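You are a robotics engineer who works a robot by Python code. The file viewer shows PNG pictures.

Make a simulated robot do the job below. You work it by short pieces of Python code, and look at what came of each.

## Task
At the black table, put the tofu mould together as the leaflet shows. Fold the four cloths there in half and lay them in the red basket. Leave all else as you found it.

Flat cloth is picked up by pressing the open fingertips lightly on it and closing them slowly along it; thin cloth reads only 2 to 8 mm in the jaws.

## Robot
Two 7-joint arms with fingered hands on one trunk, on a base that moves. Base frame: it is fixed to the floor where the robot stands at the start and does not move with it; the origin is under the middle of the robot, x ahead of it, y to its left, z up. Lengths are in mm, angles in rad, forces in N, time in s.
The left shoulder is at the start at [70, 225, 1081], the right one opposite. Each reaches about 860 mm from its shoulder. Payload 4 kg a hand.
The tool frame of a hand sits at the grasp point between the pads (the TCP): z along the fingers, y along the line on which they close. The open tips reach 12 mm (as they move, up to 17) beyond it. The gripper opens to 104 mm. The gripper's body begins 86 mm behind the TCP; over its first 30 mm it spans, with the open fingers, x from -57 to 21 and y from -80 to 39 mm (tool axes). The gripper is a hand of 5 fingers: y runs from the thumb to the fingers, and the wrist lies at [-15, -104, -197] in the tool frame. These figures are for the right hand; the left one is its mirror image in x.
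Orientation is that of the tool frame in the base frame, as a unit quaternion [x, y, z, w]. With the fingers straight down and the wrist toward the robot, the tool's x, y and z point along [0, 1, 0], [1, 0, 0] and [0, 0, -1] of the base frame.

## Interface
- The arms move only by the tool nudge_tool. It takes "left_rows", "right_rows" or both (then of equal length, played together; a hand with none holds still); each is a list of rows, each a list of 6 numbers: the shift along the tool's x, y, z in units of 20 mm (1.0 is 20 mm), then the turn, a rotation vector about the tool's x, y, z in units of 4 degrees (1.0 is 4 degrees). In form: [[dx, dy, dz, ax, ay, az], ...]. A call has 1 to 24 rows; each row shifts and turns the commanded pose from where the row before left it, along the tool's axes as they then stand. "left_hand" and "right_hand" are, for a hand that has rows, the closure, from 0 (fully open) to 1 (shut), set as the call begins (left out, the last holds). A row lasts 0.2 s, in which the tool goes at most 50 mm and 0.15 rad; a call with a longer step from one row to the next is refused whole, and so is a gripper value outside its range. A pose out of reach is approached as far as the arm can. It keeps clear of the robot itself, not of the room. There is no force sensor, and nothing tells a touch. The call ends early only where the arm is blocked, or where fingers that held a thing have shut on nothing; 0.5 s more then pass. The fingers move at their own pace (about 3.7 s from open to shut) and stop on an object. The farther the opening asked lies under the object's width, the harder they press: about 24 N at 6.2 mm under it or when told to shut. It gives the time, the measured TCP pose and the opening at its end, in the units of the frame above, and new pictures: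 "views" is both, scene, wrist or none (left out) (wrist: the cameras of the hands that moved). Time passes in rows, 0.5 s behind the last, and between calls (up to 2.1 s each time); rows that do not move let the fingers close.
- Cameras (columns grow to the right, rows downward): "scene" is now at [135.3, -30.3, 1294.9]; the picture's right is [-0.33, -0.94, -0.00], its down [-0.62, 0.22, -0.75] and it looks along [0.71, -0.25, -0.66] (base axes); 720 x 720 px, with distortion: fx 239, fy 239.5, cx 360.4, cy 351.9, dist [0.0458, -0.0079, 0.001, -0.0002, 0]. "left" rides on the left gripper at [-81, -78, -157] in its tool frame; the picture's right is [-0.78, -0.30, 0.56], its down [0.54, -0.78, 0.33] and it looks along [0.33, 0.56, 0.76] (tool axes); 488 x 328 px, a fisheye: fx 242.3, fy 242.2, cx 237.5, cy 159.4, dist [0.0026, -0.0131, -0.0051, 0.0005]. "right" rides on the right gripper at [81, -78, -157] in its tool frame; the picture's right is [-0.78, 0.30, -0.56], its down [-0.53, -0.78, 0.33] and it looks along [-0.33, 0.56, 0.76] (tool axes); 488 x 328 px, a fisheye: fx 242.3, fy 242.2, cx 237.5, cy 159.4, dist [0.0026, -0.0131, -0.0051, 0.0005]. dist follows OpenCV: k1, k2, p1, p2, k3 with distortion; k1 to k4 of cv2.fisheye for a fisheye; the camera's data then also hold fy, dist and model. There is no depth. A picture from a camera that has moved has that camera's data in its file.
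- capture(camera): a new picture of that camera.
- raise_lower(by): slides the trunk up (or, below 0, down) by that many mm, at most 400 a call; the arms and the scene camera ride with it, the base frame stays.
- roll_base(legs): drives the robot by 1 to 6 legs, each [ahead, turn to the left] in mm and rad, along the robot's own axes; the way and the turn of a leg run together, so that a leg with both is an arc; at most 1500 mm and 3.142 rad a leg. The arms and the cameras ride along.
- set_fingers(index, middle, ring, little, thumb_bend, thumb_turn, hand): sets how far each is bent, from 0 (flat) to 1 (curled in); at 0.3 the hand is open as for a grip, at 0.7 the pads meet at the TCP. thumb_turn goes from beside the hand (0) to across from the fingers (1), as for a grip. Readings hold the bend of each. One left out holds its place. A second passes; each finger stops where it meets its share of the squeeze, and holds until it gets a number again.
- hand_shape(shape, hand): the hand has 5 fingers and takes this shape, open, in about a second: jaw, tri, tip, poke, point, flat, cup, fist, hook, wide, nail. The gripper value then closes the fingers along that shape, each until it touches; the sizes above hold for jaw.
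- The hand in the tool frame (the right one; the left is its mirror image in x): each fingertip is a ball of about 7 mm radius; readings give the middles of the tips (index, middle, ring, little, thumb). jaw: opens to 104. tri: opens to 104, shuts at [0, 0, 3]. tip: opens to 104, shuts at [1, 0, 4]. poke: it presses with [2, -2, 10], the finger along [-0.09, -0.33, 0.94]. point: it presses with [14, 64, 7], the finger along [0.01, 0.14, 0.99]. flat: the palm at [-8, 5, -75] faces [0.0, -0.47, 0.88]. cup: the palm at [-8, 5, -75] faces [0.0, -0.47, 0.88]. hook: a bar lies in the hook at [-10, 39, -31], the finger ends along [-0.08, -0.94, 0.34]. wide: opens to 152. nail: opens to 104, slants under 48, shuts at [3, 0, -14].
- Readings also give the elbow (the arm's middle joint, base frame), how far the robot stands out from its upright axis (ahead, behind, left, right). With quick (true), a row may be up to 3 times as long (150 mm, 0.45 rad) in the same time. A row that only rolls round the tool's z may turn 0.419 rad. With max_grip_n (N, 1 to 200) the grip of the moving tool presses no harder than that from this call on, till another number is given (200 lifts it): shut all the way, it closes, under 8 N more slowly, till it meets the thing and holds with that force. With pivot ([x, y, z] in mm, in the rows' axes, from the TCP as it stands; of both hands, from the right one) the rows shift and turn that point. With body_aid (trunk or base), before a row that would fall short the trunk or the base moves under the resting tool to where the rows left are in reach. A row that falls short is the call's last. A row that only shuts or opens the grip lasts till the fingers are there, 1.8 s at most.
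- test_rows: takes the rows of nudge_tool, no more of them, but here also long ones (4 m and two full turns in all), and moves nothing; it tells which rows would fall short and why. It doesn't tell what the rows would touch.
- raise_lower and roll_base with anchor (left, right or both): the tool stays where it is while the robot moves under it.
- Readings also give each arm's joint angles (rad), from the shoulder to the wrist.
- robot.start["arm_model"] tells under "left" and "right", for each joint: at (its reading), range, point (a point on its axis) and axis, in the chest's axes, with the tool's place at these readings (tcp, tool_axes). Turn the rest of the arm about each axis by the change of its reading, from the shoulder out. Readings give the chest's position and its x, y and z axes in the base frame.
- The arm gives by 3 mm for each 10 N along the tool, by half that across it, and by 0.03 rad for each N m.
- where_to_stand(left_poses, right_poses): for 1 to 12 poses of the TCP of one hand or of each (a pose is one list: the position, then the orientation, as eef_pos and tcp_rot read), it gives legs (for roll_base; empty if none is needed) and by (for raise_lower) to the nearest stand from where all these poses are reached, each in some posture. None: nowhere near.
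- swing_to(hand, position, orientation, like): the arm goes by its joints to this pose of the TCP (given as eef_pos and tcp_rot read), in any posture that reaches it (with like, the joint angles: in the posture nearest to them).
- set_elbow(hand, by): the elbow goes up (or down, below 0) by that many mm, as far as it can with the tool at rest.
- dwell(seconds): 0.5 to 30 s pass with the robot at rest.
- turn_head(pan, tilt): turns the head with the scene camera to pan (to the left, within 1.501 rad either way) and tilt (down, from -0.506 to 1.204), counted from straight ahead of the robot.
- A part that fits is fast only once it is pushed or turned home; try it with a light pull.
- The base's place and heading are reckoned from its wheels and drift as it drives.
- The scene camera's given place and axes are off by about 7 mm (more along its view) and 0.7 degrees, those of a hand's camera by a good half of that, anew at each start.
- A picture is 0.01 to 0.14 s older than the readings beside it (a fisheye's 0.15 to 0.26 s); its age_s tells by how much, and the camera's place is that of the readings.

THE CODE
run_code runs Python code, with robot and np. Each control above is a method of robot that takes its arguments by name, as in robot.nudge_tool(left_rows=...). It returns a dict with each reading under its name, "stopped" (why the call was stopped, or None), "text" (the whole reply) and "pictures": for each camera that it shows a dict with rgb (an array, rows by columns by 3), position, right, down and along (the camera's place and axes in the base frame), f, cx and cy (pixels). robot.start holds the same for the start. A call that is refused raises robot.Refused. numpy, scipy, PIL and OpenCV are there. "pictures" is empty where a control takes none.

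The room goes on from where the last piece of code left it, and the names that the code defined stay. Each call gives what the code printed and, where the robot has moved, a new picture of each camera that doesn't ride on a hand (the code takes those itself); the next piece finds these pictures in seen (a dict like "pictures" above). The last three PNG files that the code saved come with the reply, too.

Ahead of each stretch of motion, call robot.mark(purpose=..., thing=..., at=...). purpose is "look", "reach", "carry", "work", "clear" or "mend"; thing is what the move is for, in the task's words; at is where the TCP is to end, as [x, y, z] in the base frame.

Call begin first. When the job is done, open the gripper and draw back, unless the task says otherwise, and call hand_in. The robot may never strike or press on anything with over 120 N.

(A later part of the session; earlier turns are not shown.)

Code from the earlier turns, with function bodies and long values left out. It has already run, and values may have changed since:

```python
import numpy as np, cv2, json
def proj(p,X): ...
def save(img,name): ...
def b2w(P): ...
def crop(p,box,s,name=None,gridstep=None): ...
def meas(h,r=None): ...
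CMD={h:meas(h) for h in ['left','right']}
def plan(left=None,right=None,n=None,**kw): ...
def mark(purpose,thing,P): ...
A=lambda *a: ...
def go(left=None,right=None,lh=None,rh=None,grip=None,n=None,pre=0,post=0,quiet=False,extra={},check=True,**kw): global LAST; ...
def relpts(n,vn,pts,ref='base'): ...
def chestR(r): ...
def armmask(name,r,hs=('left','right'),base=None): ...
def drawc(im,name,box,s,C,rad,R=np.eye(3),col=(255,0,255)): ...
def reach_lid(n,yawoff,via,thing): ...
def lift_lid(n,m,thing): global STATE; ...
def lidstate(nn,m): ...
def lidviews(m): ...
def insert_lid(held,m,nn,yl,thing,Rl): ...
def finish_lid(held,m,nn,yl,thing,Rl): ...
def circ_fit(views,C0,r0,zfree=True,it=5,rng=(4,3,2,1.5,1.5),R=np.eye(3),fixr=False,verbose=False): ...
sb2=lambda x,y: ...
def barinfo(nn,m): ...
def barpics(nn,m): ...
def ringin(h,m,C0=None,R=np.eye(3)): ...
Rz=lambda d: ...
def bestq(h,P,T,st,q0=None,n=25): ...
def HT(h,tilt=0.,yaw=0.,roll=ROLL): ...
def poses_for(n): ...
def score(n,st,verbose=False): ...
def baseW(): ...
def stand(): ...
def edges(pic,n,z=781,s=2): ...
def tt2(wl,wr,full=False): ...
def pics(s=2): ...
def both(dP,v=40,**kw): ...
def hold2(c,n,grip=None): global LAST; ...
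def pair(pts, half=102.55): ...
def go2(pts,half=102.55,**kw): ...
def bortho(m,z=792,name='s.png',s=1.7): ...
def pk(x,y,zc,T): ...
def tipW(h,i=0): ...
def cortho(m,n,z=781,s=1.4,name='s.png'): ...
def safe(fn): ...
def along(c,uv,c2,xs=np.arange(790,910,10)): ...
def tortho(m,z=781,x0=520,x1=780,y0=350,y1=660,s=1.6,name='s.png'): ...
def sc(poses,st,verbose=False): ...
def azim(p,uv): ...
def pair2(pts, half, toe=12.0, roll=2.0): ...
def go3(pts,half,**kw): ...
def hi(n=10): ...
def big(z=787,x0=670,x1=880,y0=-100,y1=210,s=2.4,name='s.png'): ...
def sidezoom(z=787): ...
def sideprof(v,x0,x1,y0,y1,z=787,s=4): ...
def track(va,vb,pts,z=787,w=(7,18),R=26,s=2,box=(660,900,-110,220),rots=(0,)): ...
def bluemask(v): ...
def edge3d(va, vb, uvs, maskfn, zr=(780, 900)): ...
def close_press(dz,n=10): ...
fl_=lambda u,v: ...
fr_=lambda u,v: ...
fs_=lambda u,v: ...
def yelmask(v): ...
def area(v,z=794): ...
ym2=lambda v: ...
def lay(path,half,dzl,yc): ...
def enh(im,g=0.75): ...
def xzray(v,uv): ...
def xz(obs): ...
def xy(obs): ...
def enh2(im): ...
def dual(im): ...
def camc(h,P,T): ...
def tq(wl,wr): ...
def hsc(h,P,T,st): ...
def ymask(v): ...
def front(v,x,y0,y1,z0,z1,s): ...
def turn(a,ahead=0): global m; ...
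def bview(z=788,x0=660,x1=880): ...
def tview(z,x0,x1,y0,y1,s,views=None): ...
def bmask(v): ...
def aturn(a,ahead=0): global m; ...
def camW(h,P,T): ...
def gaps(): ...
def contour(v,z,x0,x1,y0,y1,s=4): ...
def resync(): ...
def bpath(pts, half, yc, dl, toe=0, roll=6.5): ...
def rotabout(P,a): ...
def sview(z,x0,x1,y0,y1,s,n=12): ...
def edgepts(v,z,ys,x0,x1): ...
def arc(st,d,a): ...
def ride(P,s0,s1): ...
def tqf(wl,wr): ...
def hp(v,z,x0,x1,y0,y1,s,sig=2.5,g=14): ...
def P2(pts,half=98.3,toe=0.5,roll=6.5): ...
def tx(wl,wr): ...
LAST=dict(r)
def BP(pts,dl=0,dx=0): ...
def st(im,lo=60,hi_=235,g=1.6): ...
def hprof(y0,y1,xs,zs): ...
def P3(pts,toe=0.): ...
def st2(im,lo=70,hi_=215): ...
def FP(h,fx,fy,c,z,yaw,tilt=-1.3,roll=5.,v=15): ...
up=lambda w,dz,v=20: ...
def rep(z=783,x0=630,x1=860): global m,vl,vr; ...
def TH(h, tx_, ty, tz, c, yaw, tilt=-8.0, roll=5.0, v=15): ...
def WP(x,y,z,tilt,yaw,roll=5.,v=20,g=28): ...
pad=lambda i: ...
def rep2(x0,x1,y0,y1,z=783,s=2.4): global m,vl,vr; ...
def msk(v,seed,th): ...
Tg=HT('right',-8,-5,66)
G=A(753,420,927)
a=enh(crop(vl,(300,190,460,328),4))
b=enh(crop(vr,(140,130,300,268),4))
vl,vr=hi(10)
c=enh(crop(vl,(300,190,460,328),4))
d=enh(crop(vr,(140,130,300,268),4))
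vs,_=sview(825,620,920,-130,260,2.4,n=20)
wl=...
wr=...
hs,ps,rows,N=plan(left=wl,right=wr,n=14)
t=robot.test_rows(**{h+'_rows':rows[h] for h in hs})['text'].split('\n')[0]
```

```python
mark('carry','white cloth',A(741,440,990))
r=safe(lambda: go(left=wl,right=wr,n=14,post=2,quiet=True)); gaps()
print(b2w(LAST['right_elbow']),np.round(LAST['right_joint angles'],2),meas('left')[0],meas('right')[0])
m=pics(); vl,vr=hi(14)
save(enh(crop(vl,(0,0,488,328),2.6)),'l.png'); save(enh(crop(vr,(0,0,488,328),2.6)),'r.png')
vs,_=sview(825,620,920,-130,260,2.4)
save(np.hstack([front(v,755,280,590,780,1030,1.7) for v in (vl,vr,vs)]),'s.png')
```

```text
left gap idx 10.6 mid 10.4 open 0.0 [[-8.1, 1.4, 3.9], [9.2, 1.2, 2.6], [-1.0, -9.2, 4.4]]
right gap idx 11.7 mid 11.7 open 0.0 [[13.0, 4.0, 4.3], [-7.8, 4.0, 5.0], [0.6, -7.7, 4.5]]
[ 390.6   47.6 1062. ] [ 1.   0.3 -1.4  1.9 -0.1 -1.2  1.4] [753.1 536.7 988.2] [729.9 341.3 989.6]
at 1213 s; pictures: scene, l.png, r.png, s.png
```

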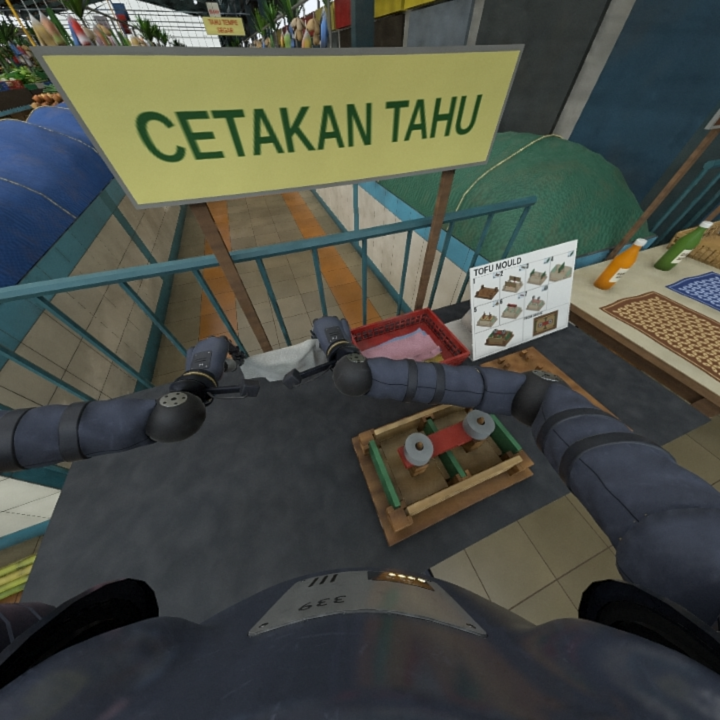

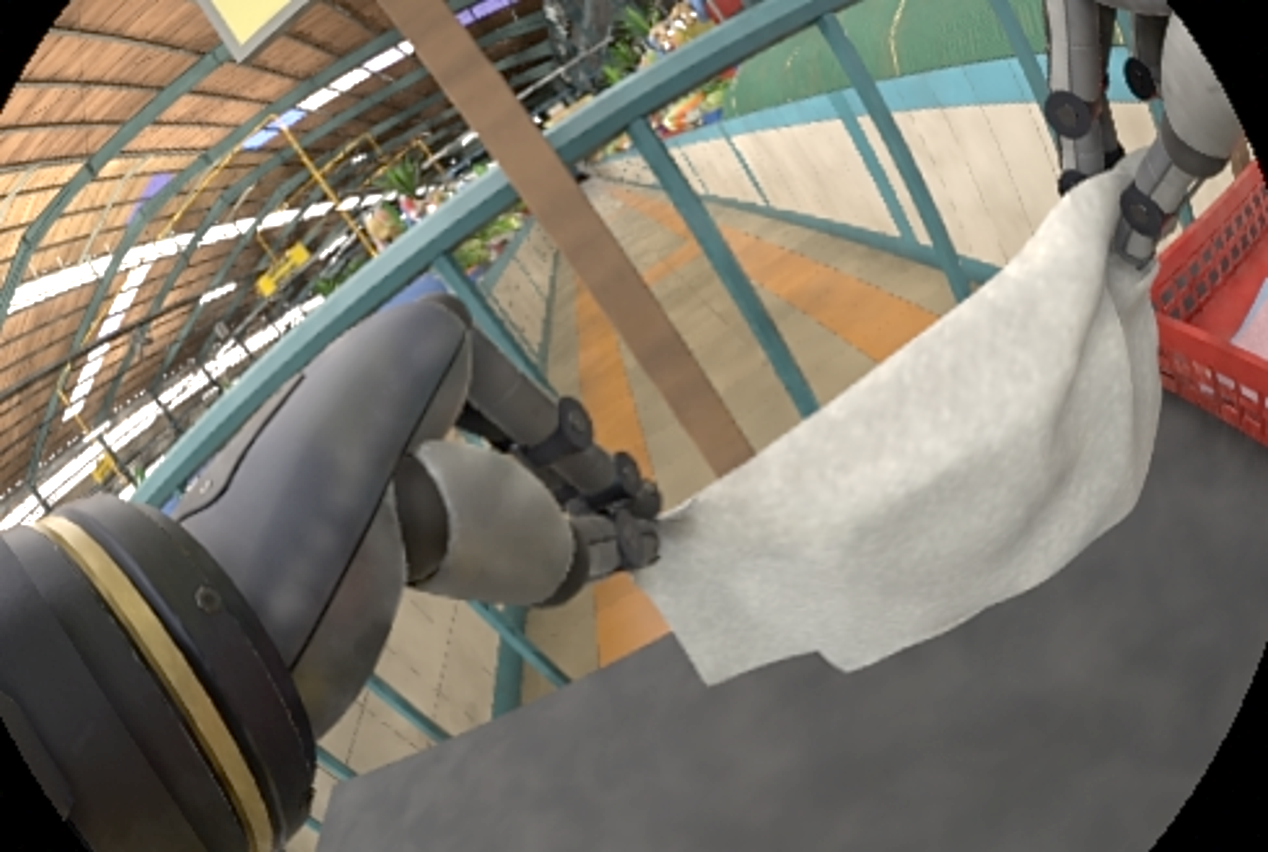

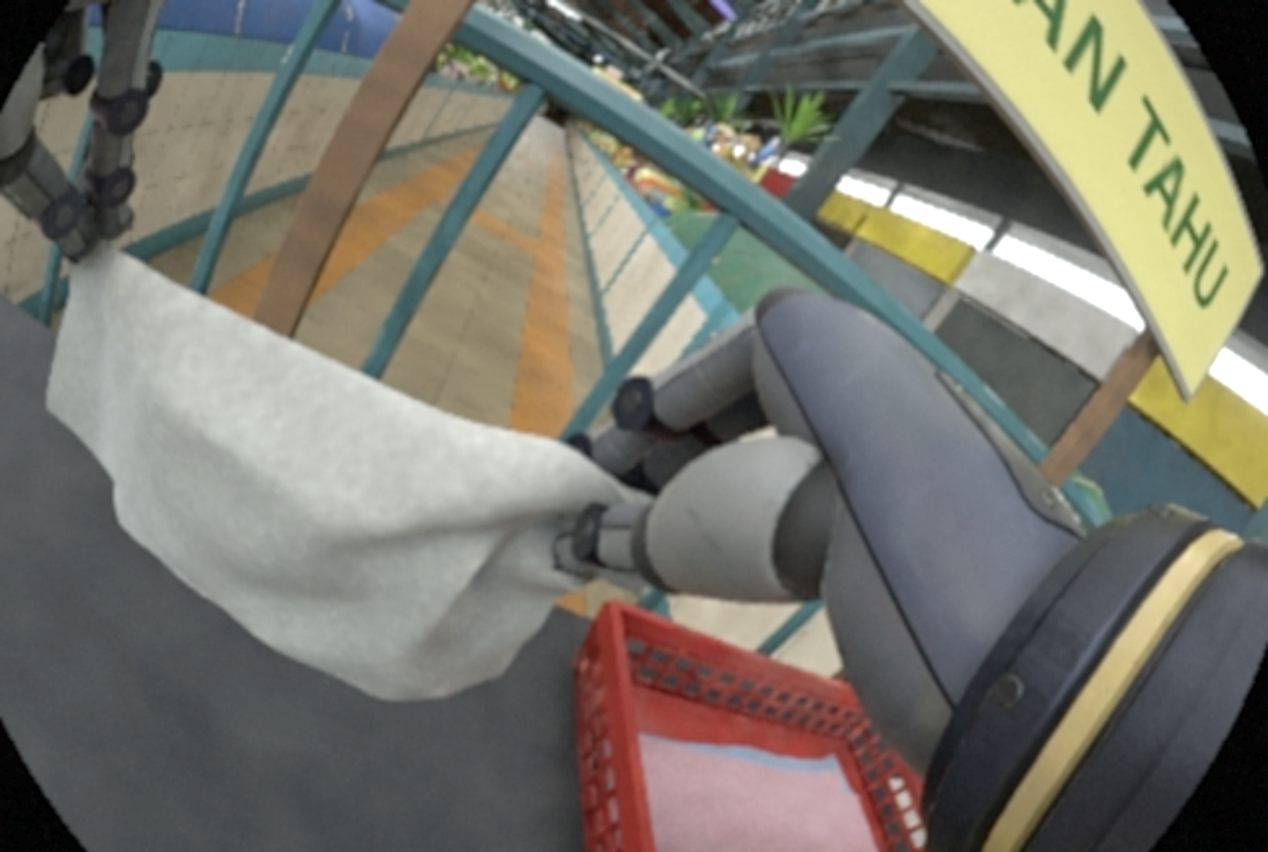

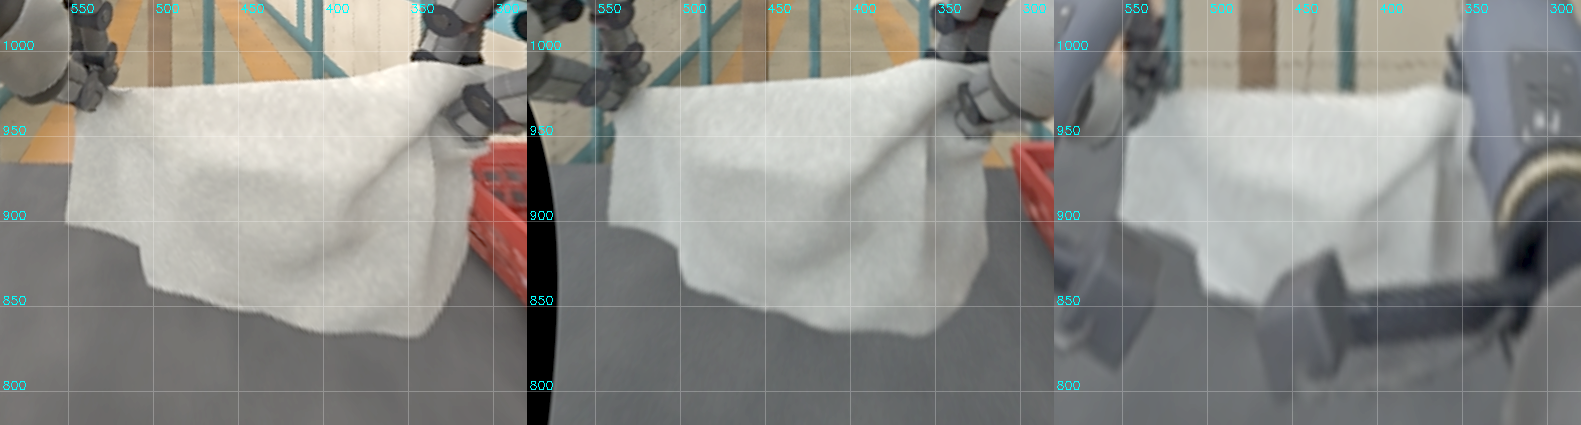

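```python
pts=[(712,440,972,-30,-6,98,6.5,22),(702,440,942,-26,-6,98,6.5,22),(716,440,908,-21,-6,98,6.5,24),(746,440,871,-15,-6,98,6.5,25),(784,440,836,-9,-6,98,6.5,24),(812,440,813,-5,-6,98,6.5,20),(830,440,801,-3,-6,98,6.5,14)]
wl,wr=P3(pts); t=tx(wl,wr); print(t)
if 'every' in t:
    mark('mend','white cloth',A(830,440,801))
    safe(lambda: go(left=wl,right=wr,quiet=True)); gaps(); print(b2w(LAST['right_elbow']))
    rep2(640,890,280,610,s=2.2)
```

```text
exact N=13 every row is in reach
left gap idx 9.1 mid 8.9 open 0.0 [[-8.1, 1.4, 3.9], [9.2, 1.2, 2.6], [-1.2, -7.7, 3.9]]
right gap idx 12.7 mid 13.2 open 0.0 [[13.2, 5.4, 4.0], [-8.0, 5.9, 6.4], [2.3, -7.3, 4.8]]
[ 445.8  161.4 1074. ]
left [841.7 533.4 800.4] [[842.4, 524.8, 797.6], [844.0, 542.1, 796.8], [834.1, 532.6, 796.3]]
right [819.7 341.3 801.6] [[826.7, 354.2, 799.4], [825.3, 333.5, 794.7], [813.1, 344.8, 796.6]]
at 1216 s; pictures: scene, l.png, r.png, s.png
```

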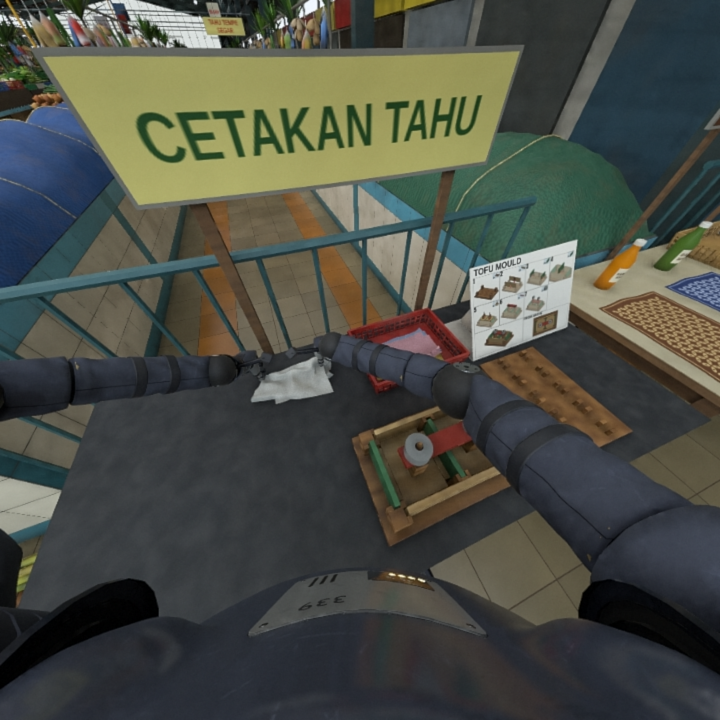

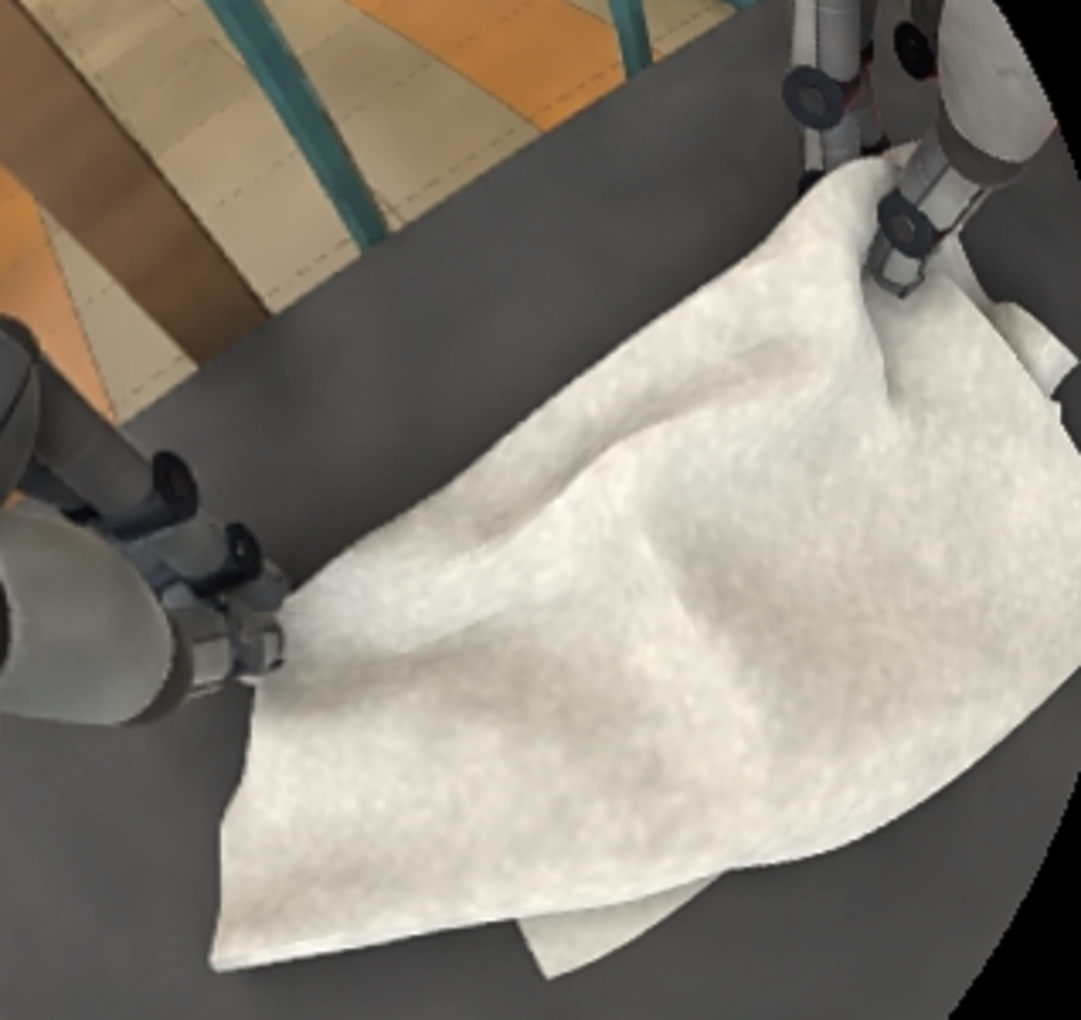

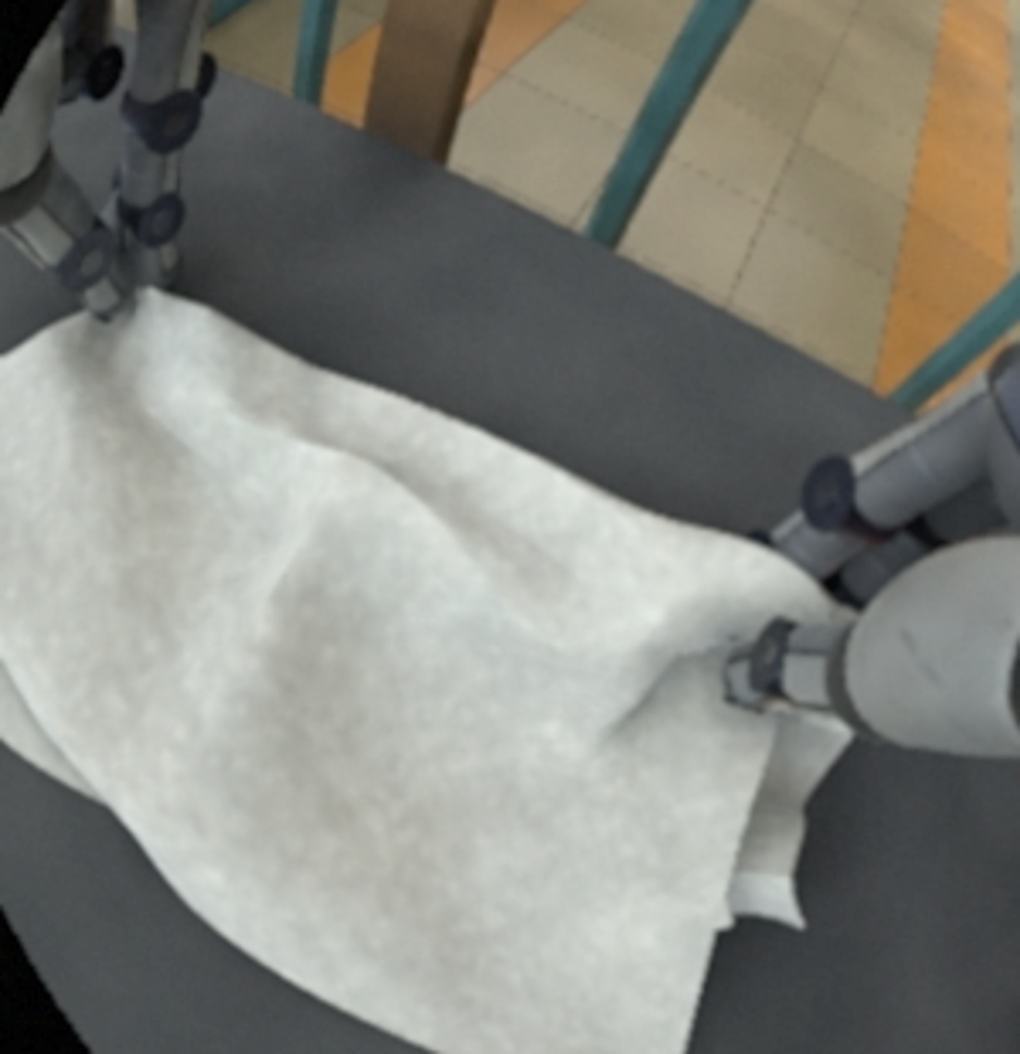

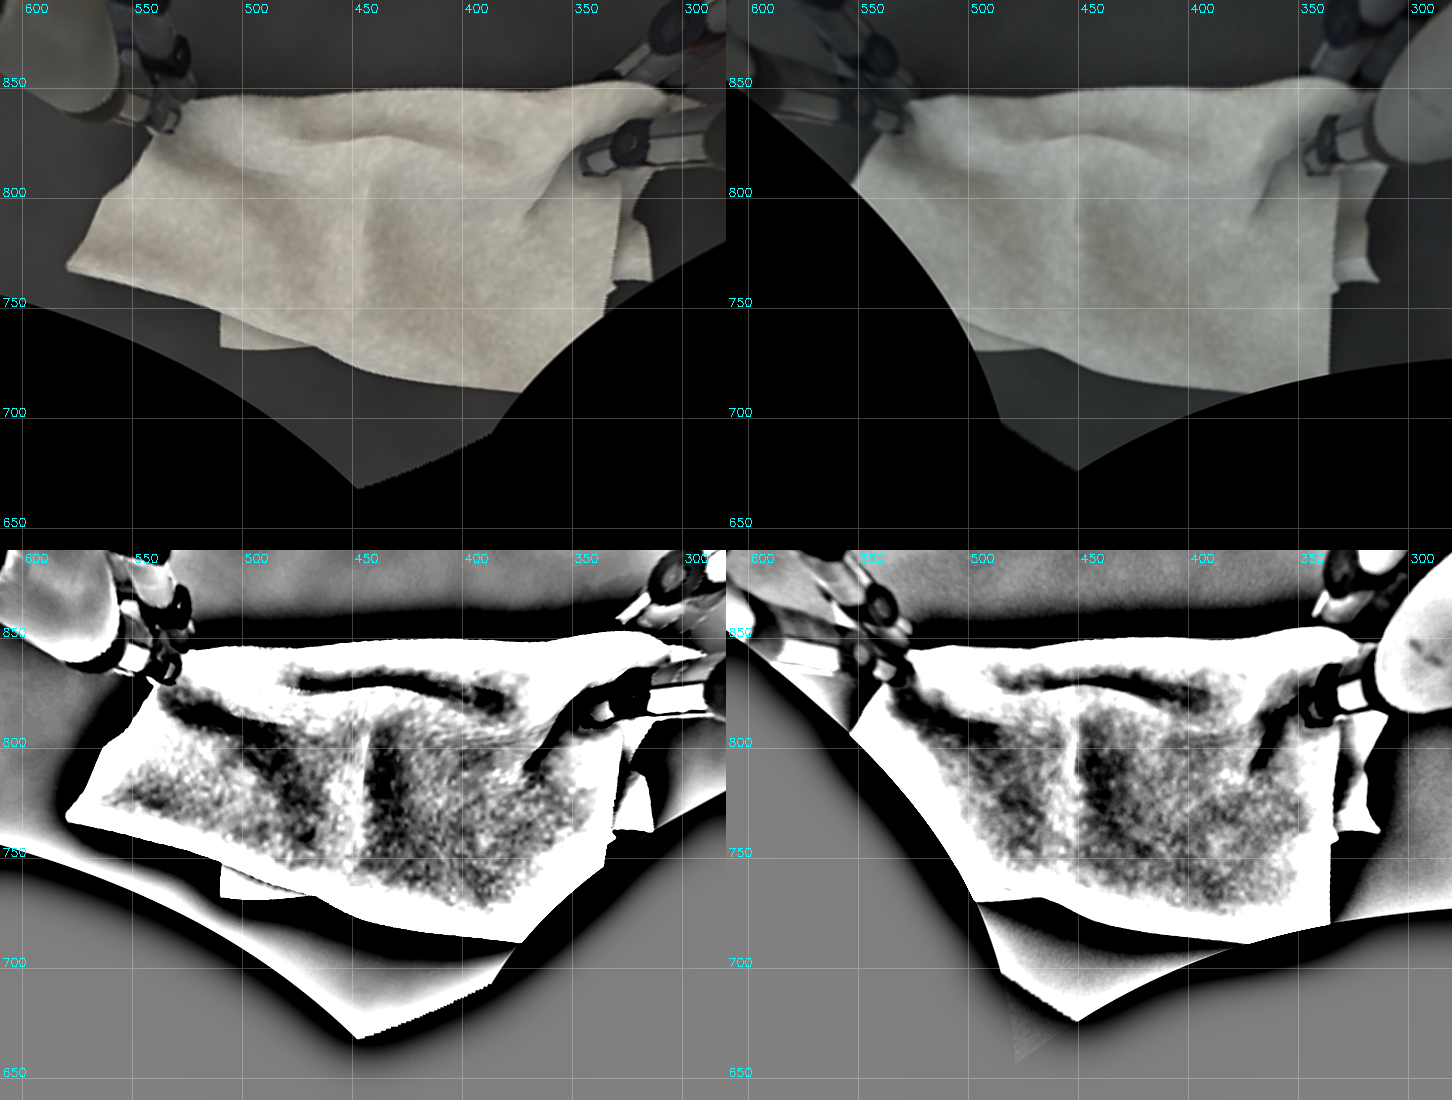

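```python
Pl,Tl=CMD['left']
b0=TH('left',803,511,788.0,0.3,-2,-4,4)
print(b0[0],camW('left',*b0[:2]),camW('right',*CMD['right']))
mark('mend','white cloth',b0[0])
safe(lambda: go(left=[(Pl+A(6,0,3),Tl,5)],lh=0.3,n=4,quiet=True))
w=[(Pl+A(8,-4,22),Tl,15),up(b0,30,15)]
r=safe(lambda: go(left=w,n=6,quiet=True)); gaps()
rep2(640,890,280,610,s=2.2)
```

```text
[848.2 509.7 793.1] [756.7 443.  949.5] [740.2 413.9 961.9]
left gap idx 88.5 mid 87.5 open 71.6 [[-7.9, 44.1, 4.6], [9.3, 43.1, 4.3], [0.7, -44.4, 2.8]]
right gap idx 12.7 mid 13.2 open 0.0 [[13.2, 5.4, 4.0], [-8.0, 5.9, 6.4], [2.3, -7.3, 4.8]]
left [849.6 506.1 822. ] [[893.6, 496.5, 821.1], [893.2, 513.7, 820.0], [805.5, 507.9, 816.1]]
right [819.8 341.3 801.2] [[826.8, 354.2, 799.0], [825.4, 333.4, 794.4], [813.2, 344.8, 796.2]]
at 1219 s; pictures: scene, l.png, r.png, s.png
```

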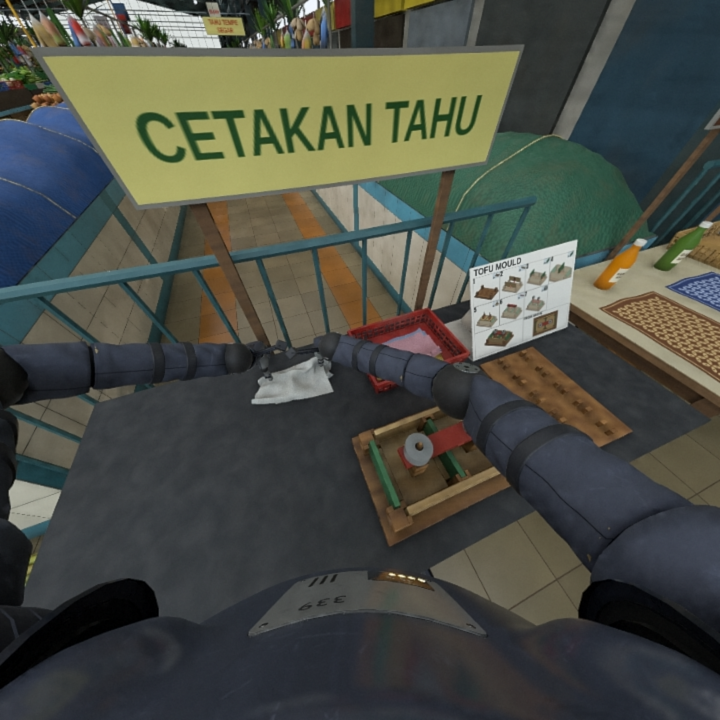

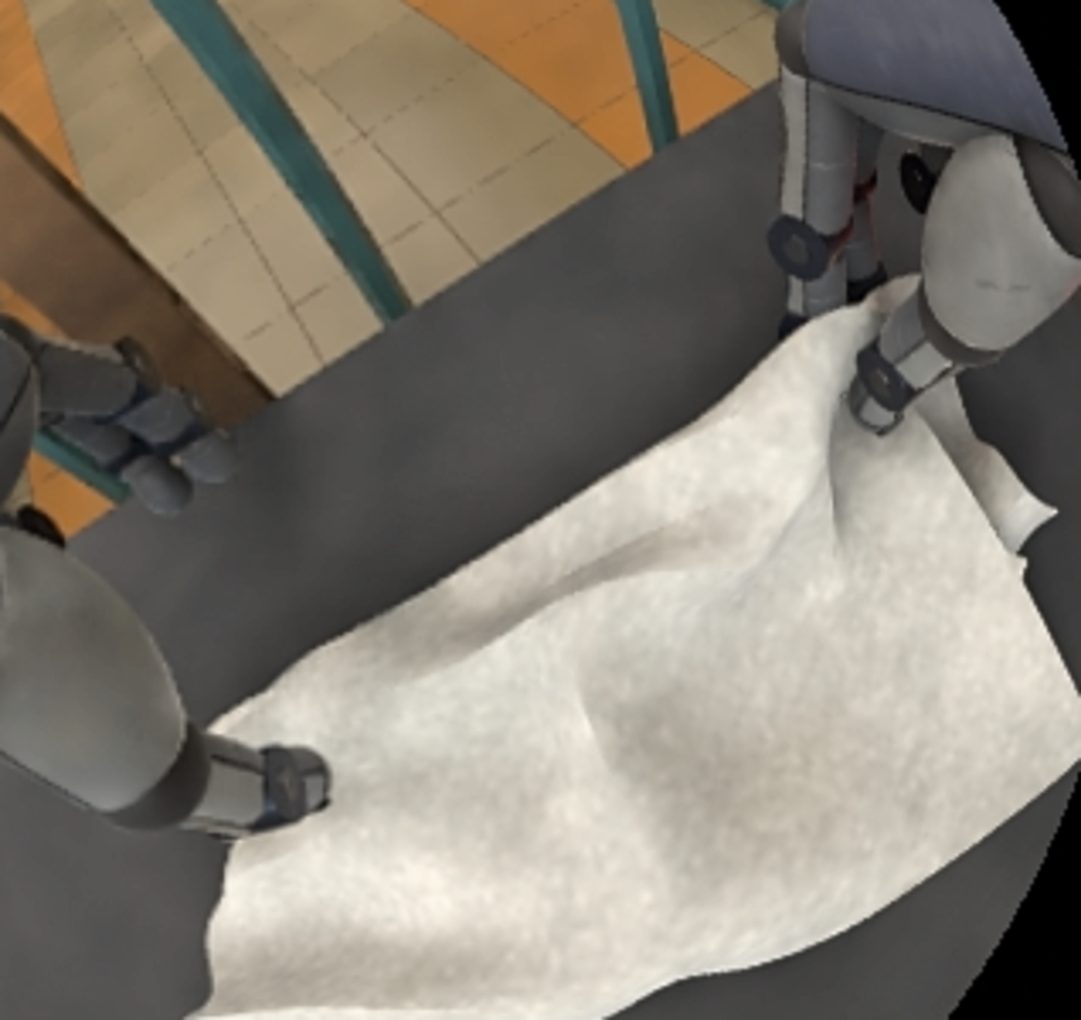

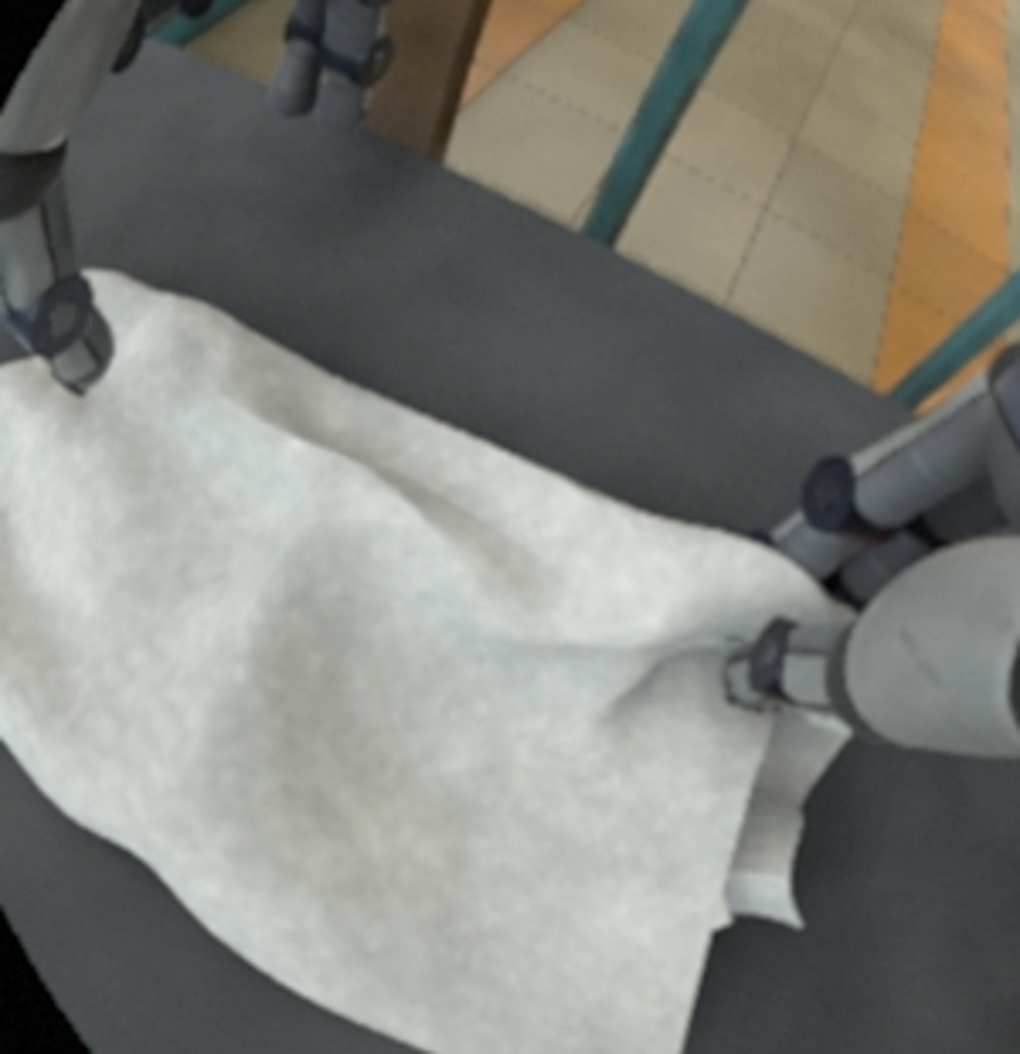

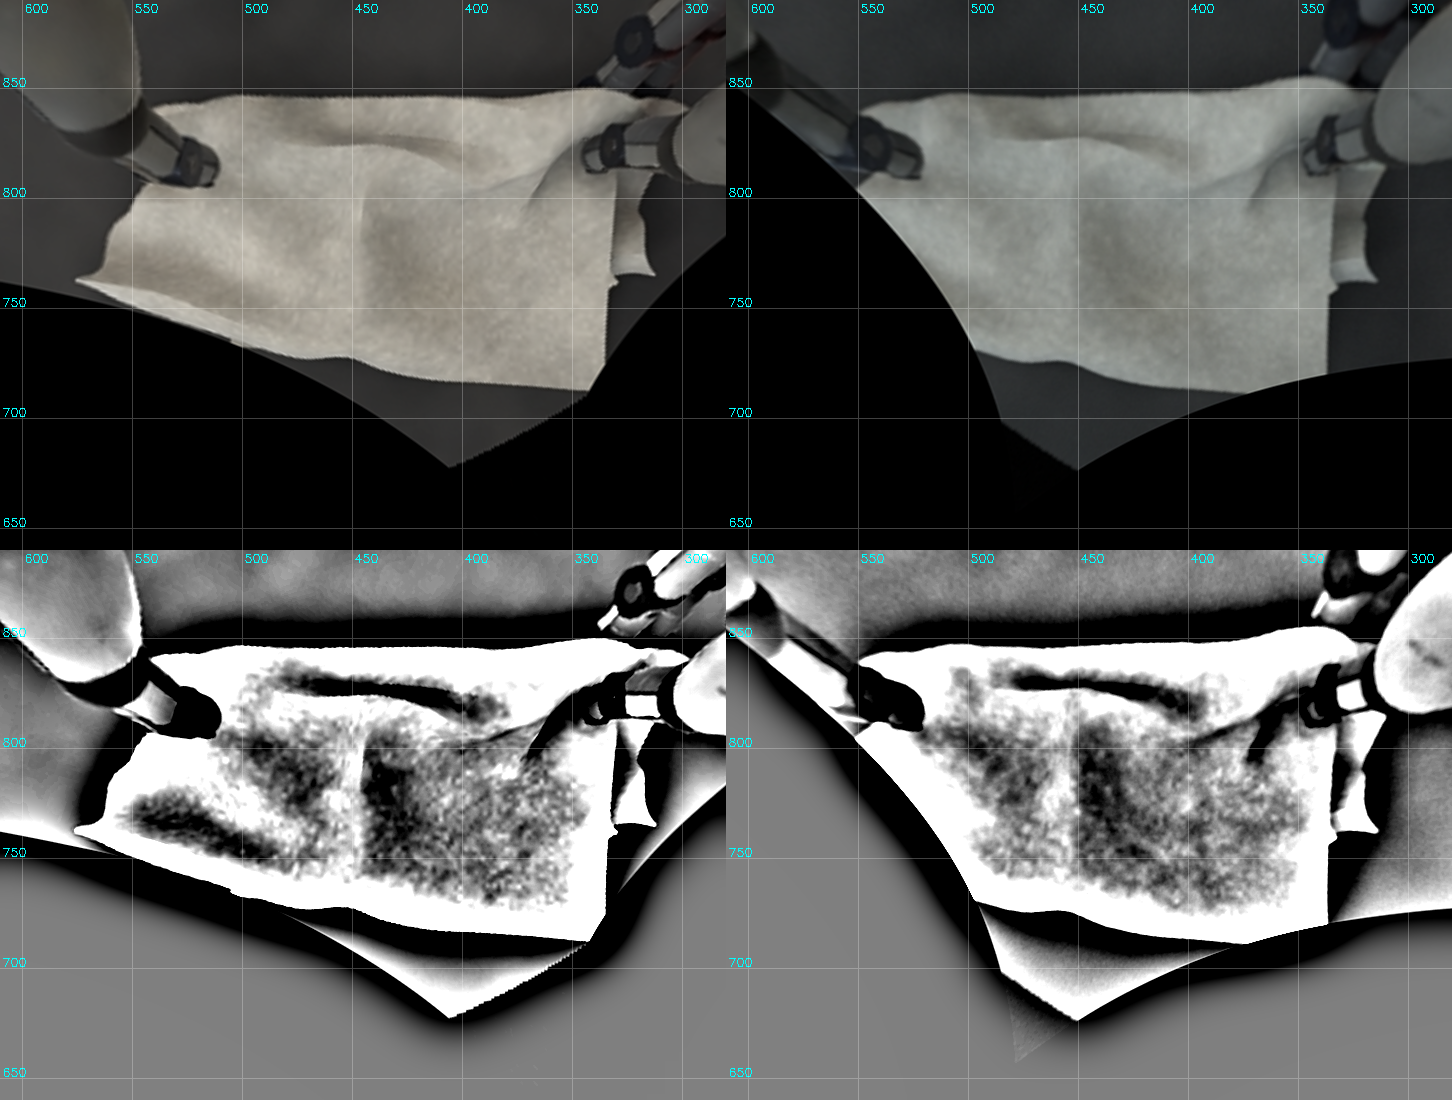

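```python
b0=TH('left',803,511,788.0,0.3,-14,-15,17)
print(b0[0],camW('left',*b0[:2]),camW('right',*CMD['right']))
r=safe(lambda: go(left=[up(b0,20,15)],n=4,quiet=True))
for h in ('left','right'): print(h,meas(h)[0].round(1),[tipW(h,i).round(1).tolist() for i in (0,1,4)])
m=pics(); vl,vr=hi(20)
save(enh(crop(vl,(150,120,450,328),4)),'l.png')
vs,img=sview(783,660,890,280,610,3.6,n=30); save(img,'r.png')
tview(783,660,890,280,610,2.2)
```

```text
[845.3 501.7 801.2] [720.9 500.2 948.9] [740.2 413.9 961.9]
left [846.6 498.9 820.1] [[886.4, 480.2, 829.7], [891.7, 495.5, 824.9], [805.7, 508.6, 805.7]]
right [819.9 341.4 801.2] [[826.8, 354.3, 799.0], [825.4, 333.5, 794.4], [813.2, 344.9, 796.2]]
at 1221 s; pictures: scene, l.png, r.png, s.png
```

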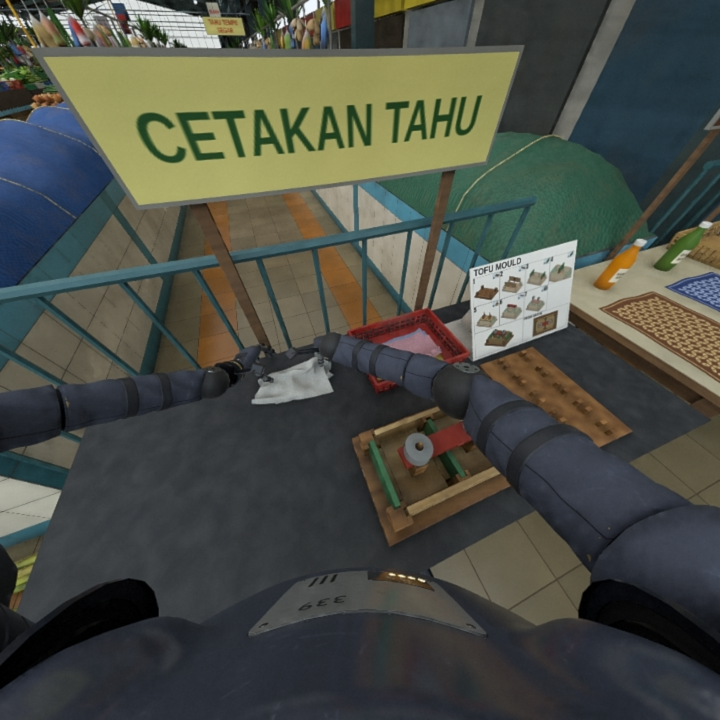

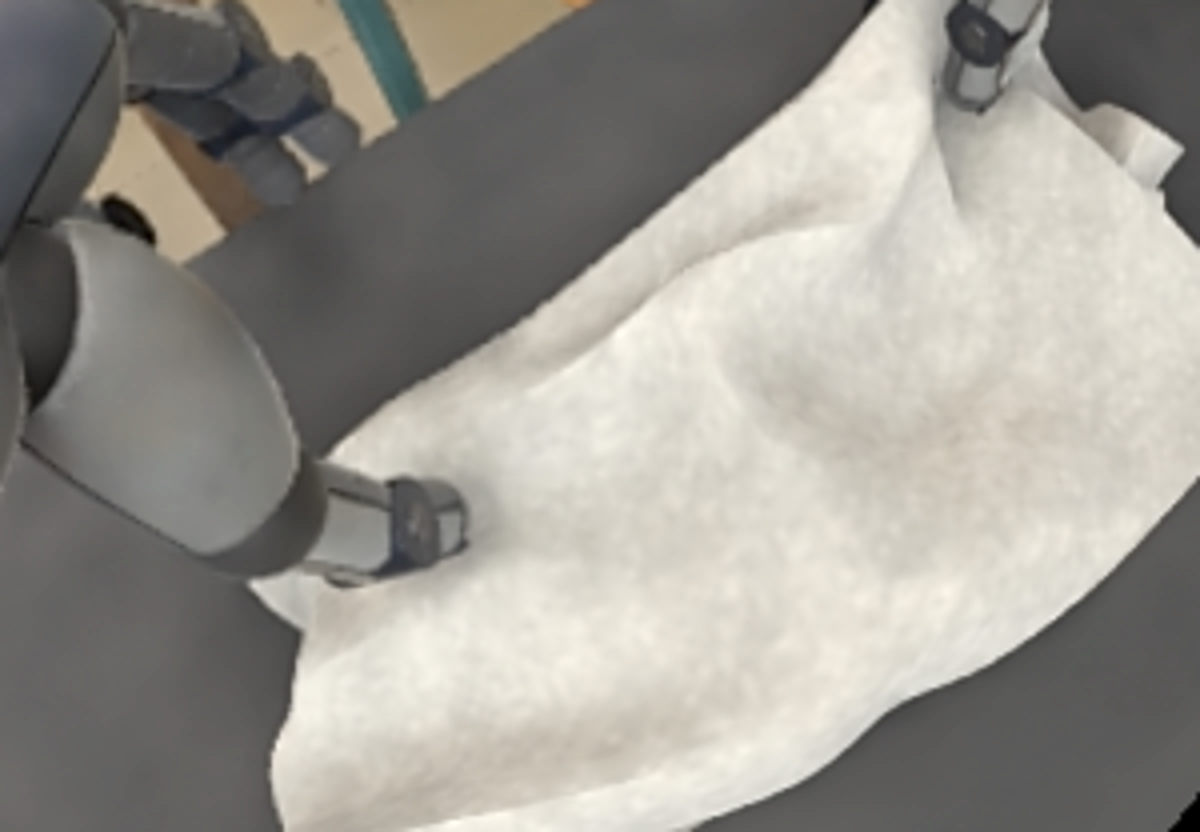

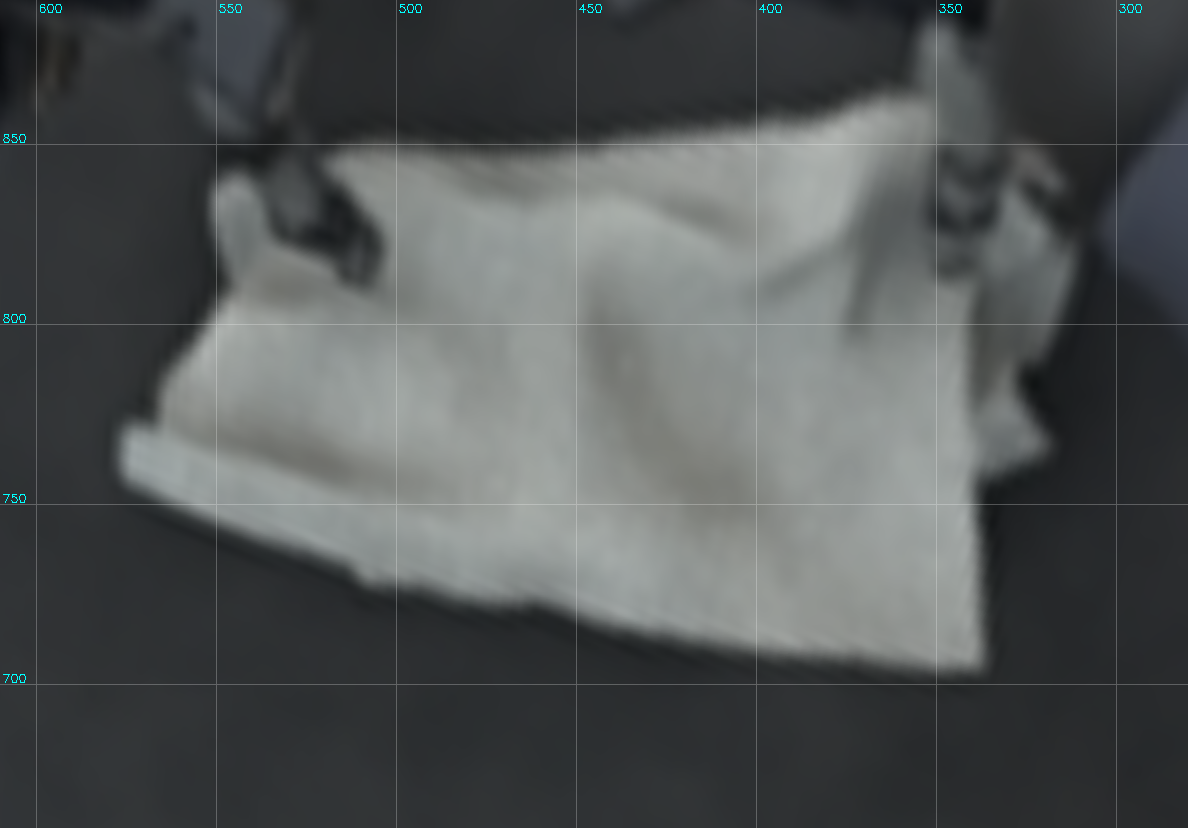

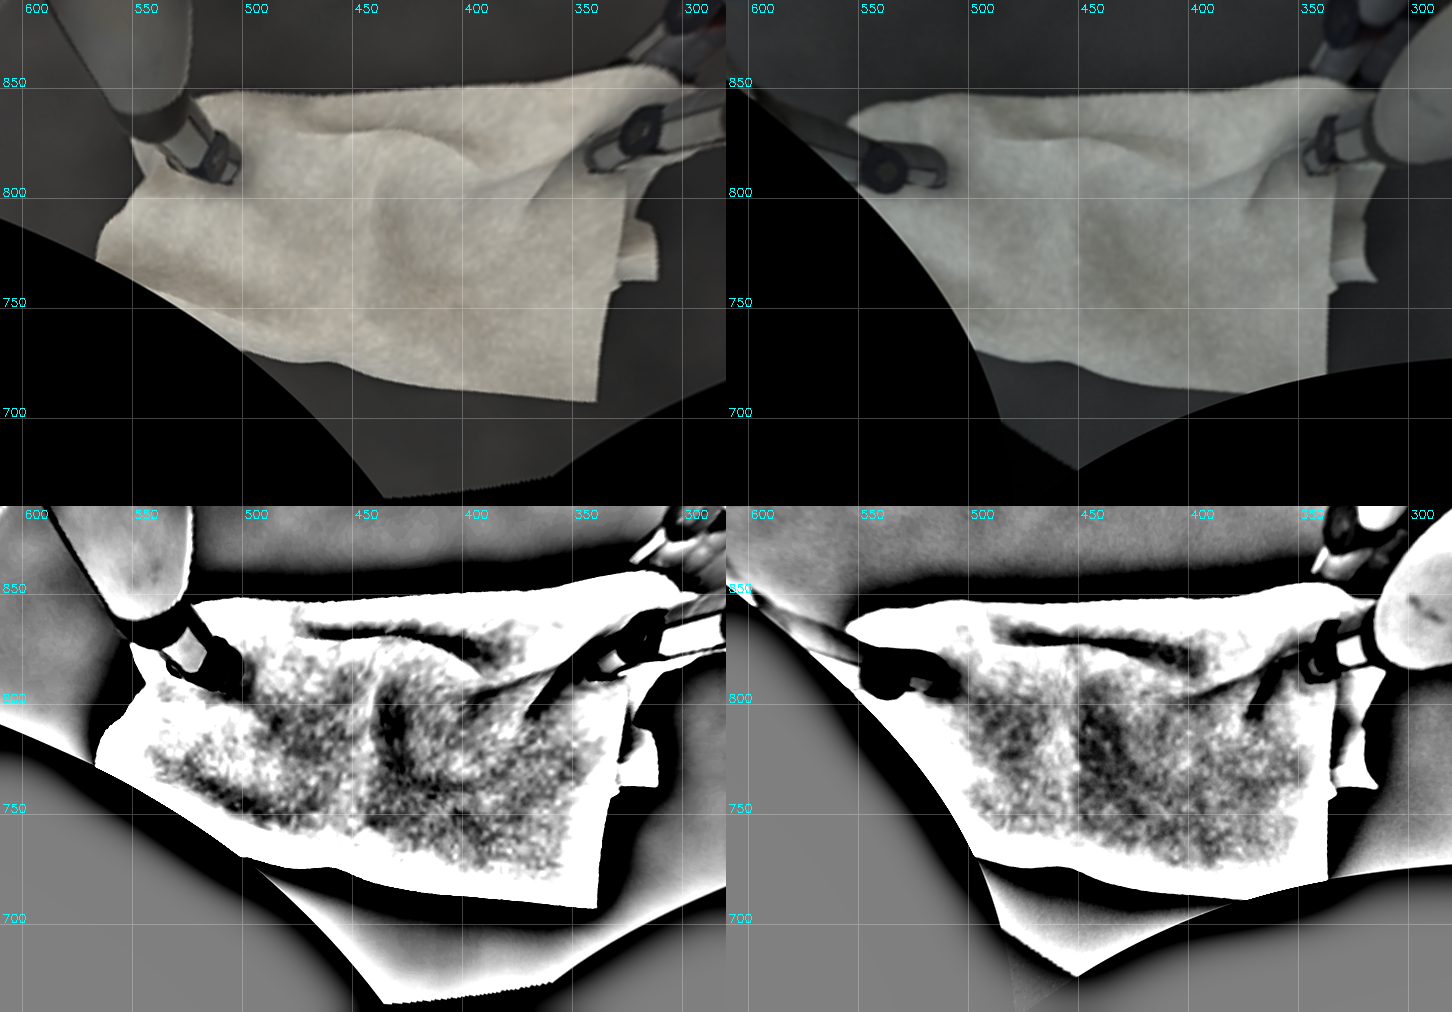

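```python
rep2(660,900,270,640)
```

```text
left [846.6 498.9 820.1] [[886.4, 480.2, 829.7], [891.7, 495.5, 824.9], [805.7, 508.6, 805.7]]
right [819.9 341.4 801.2] [[826.8, 354.3, 799.0], [825.4, 333.5, 794.4], [813.2, 344.9, 796.2]]
at 1221 s; pictures: l.png, r.png, s.png
```

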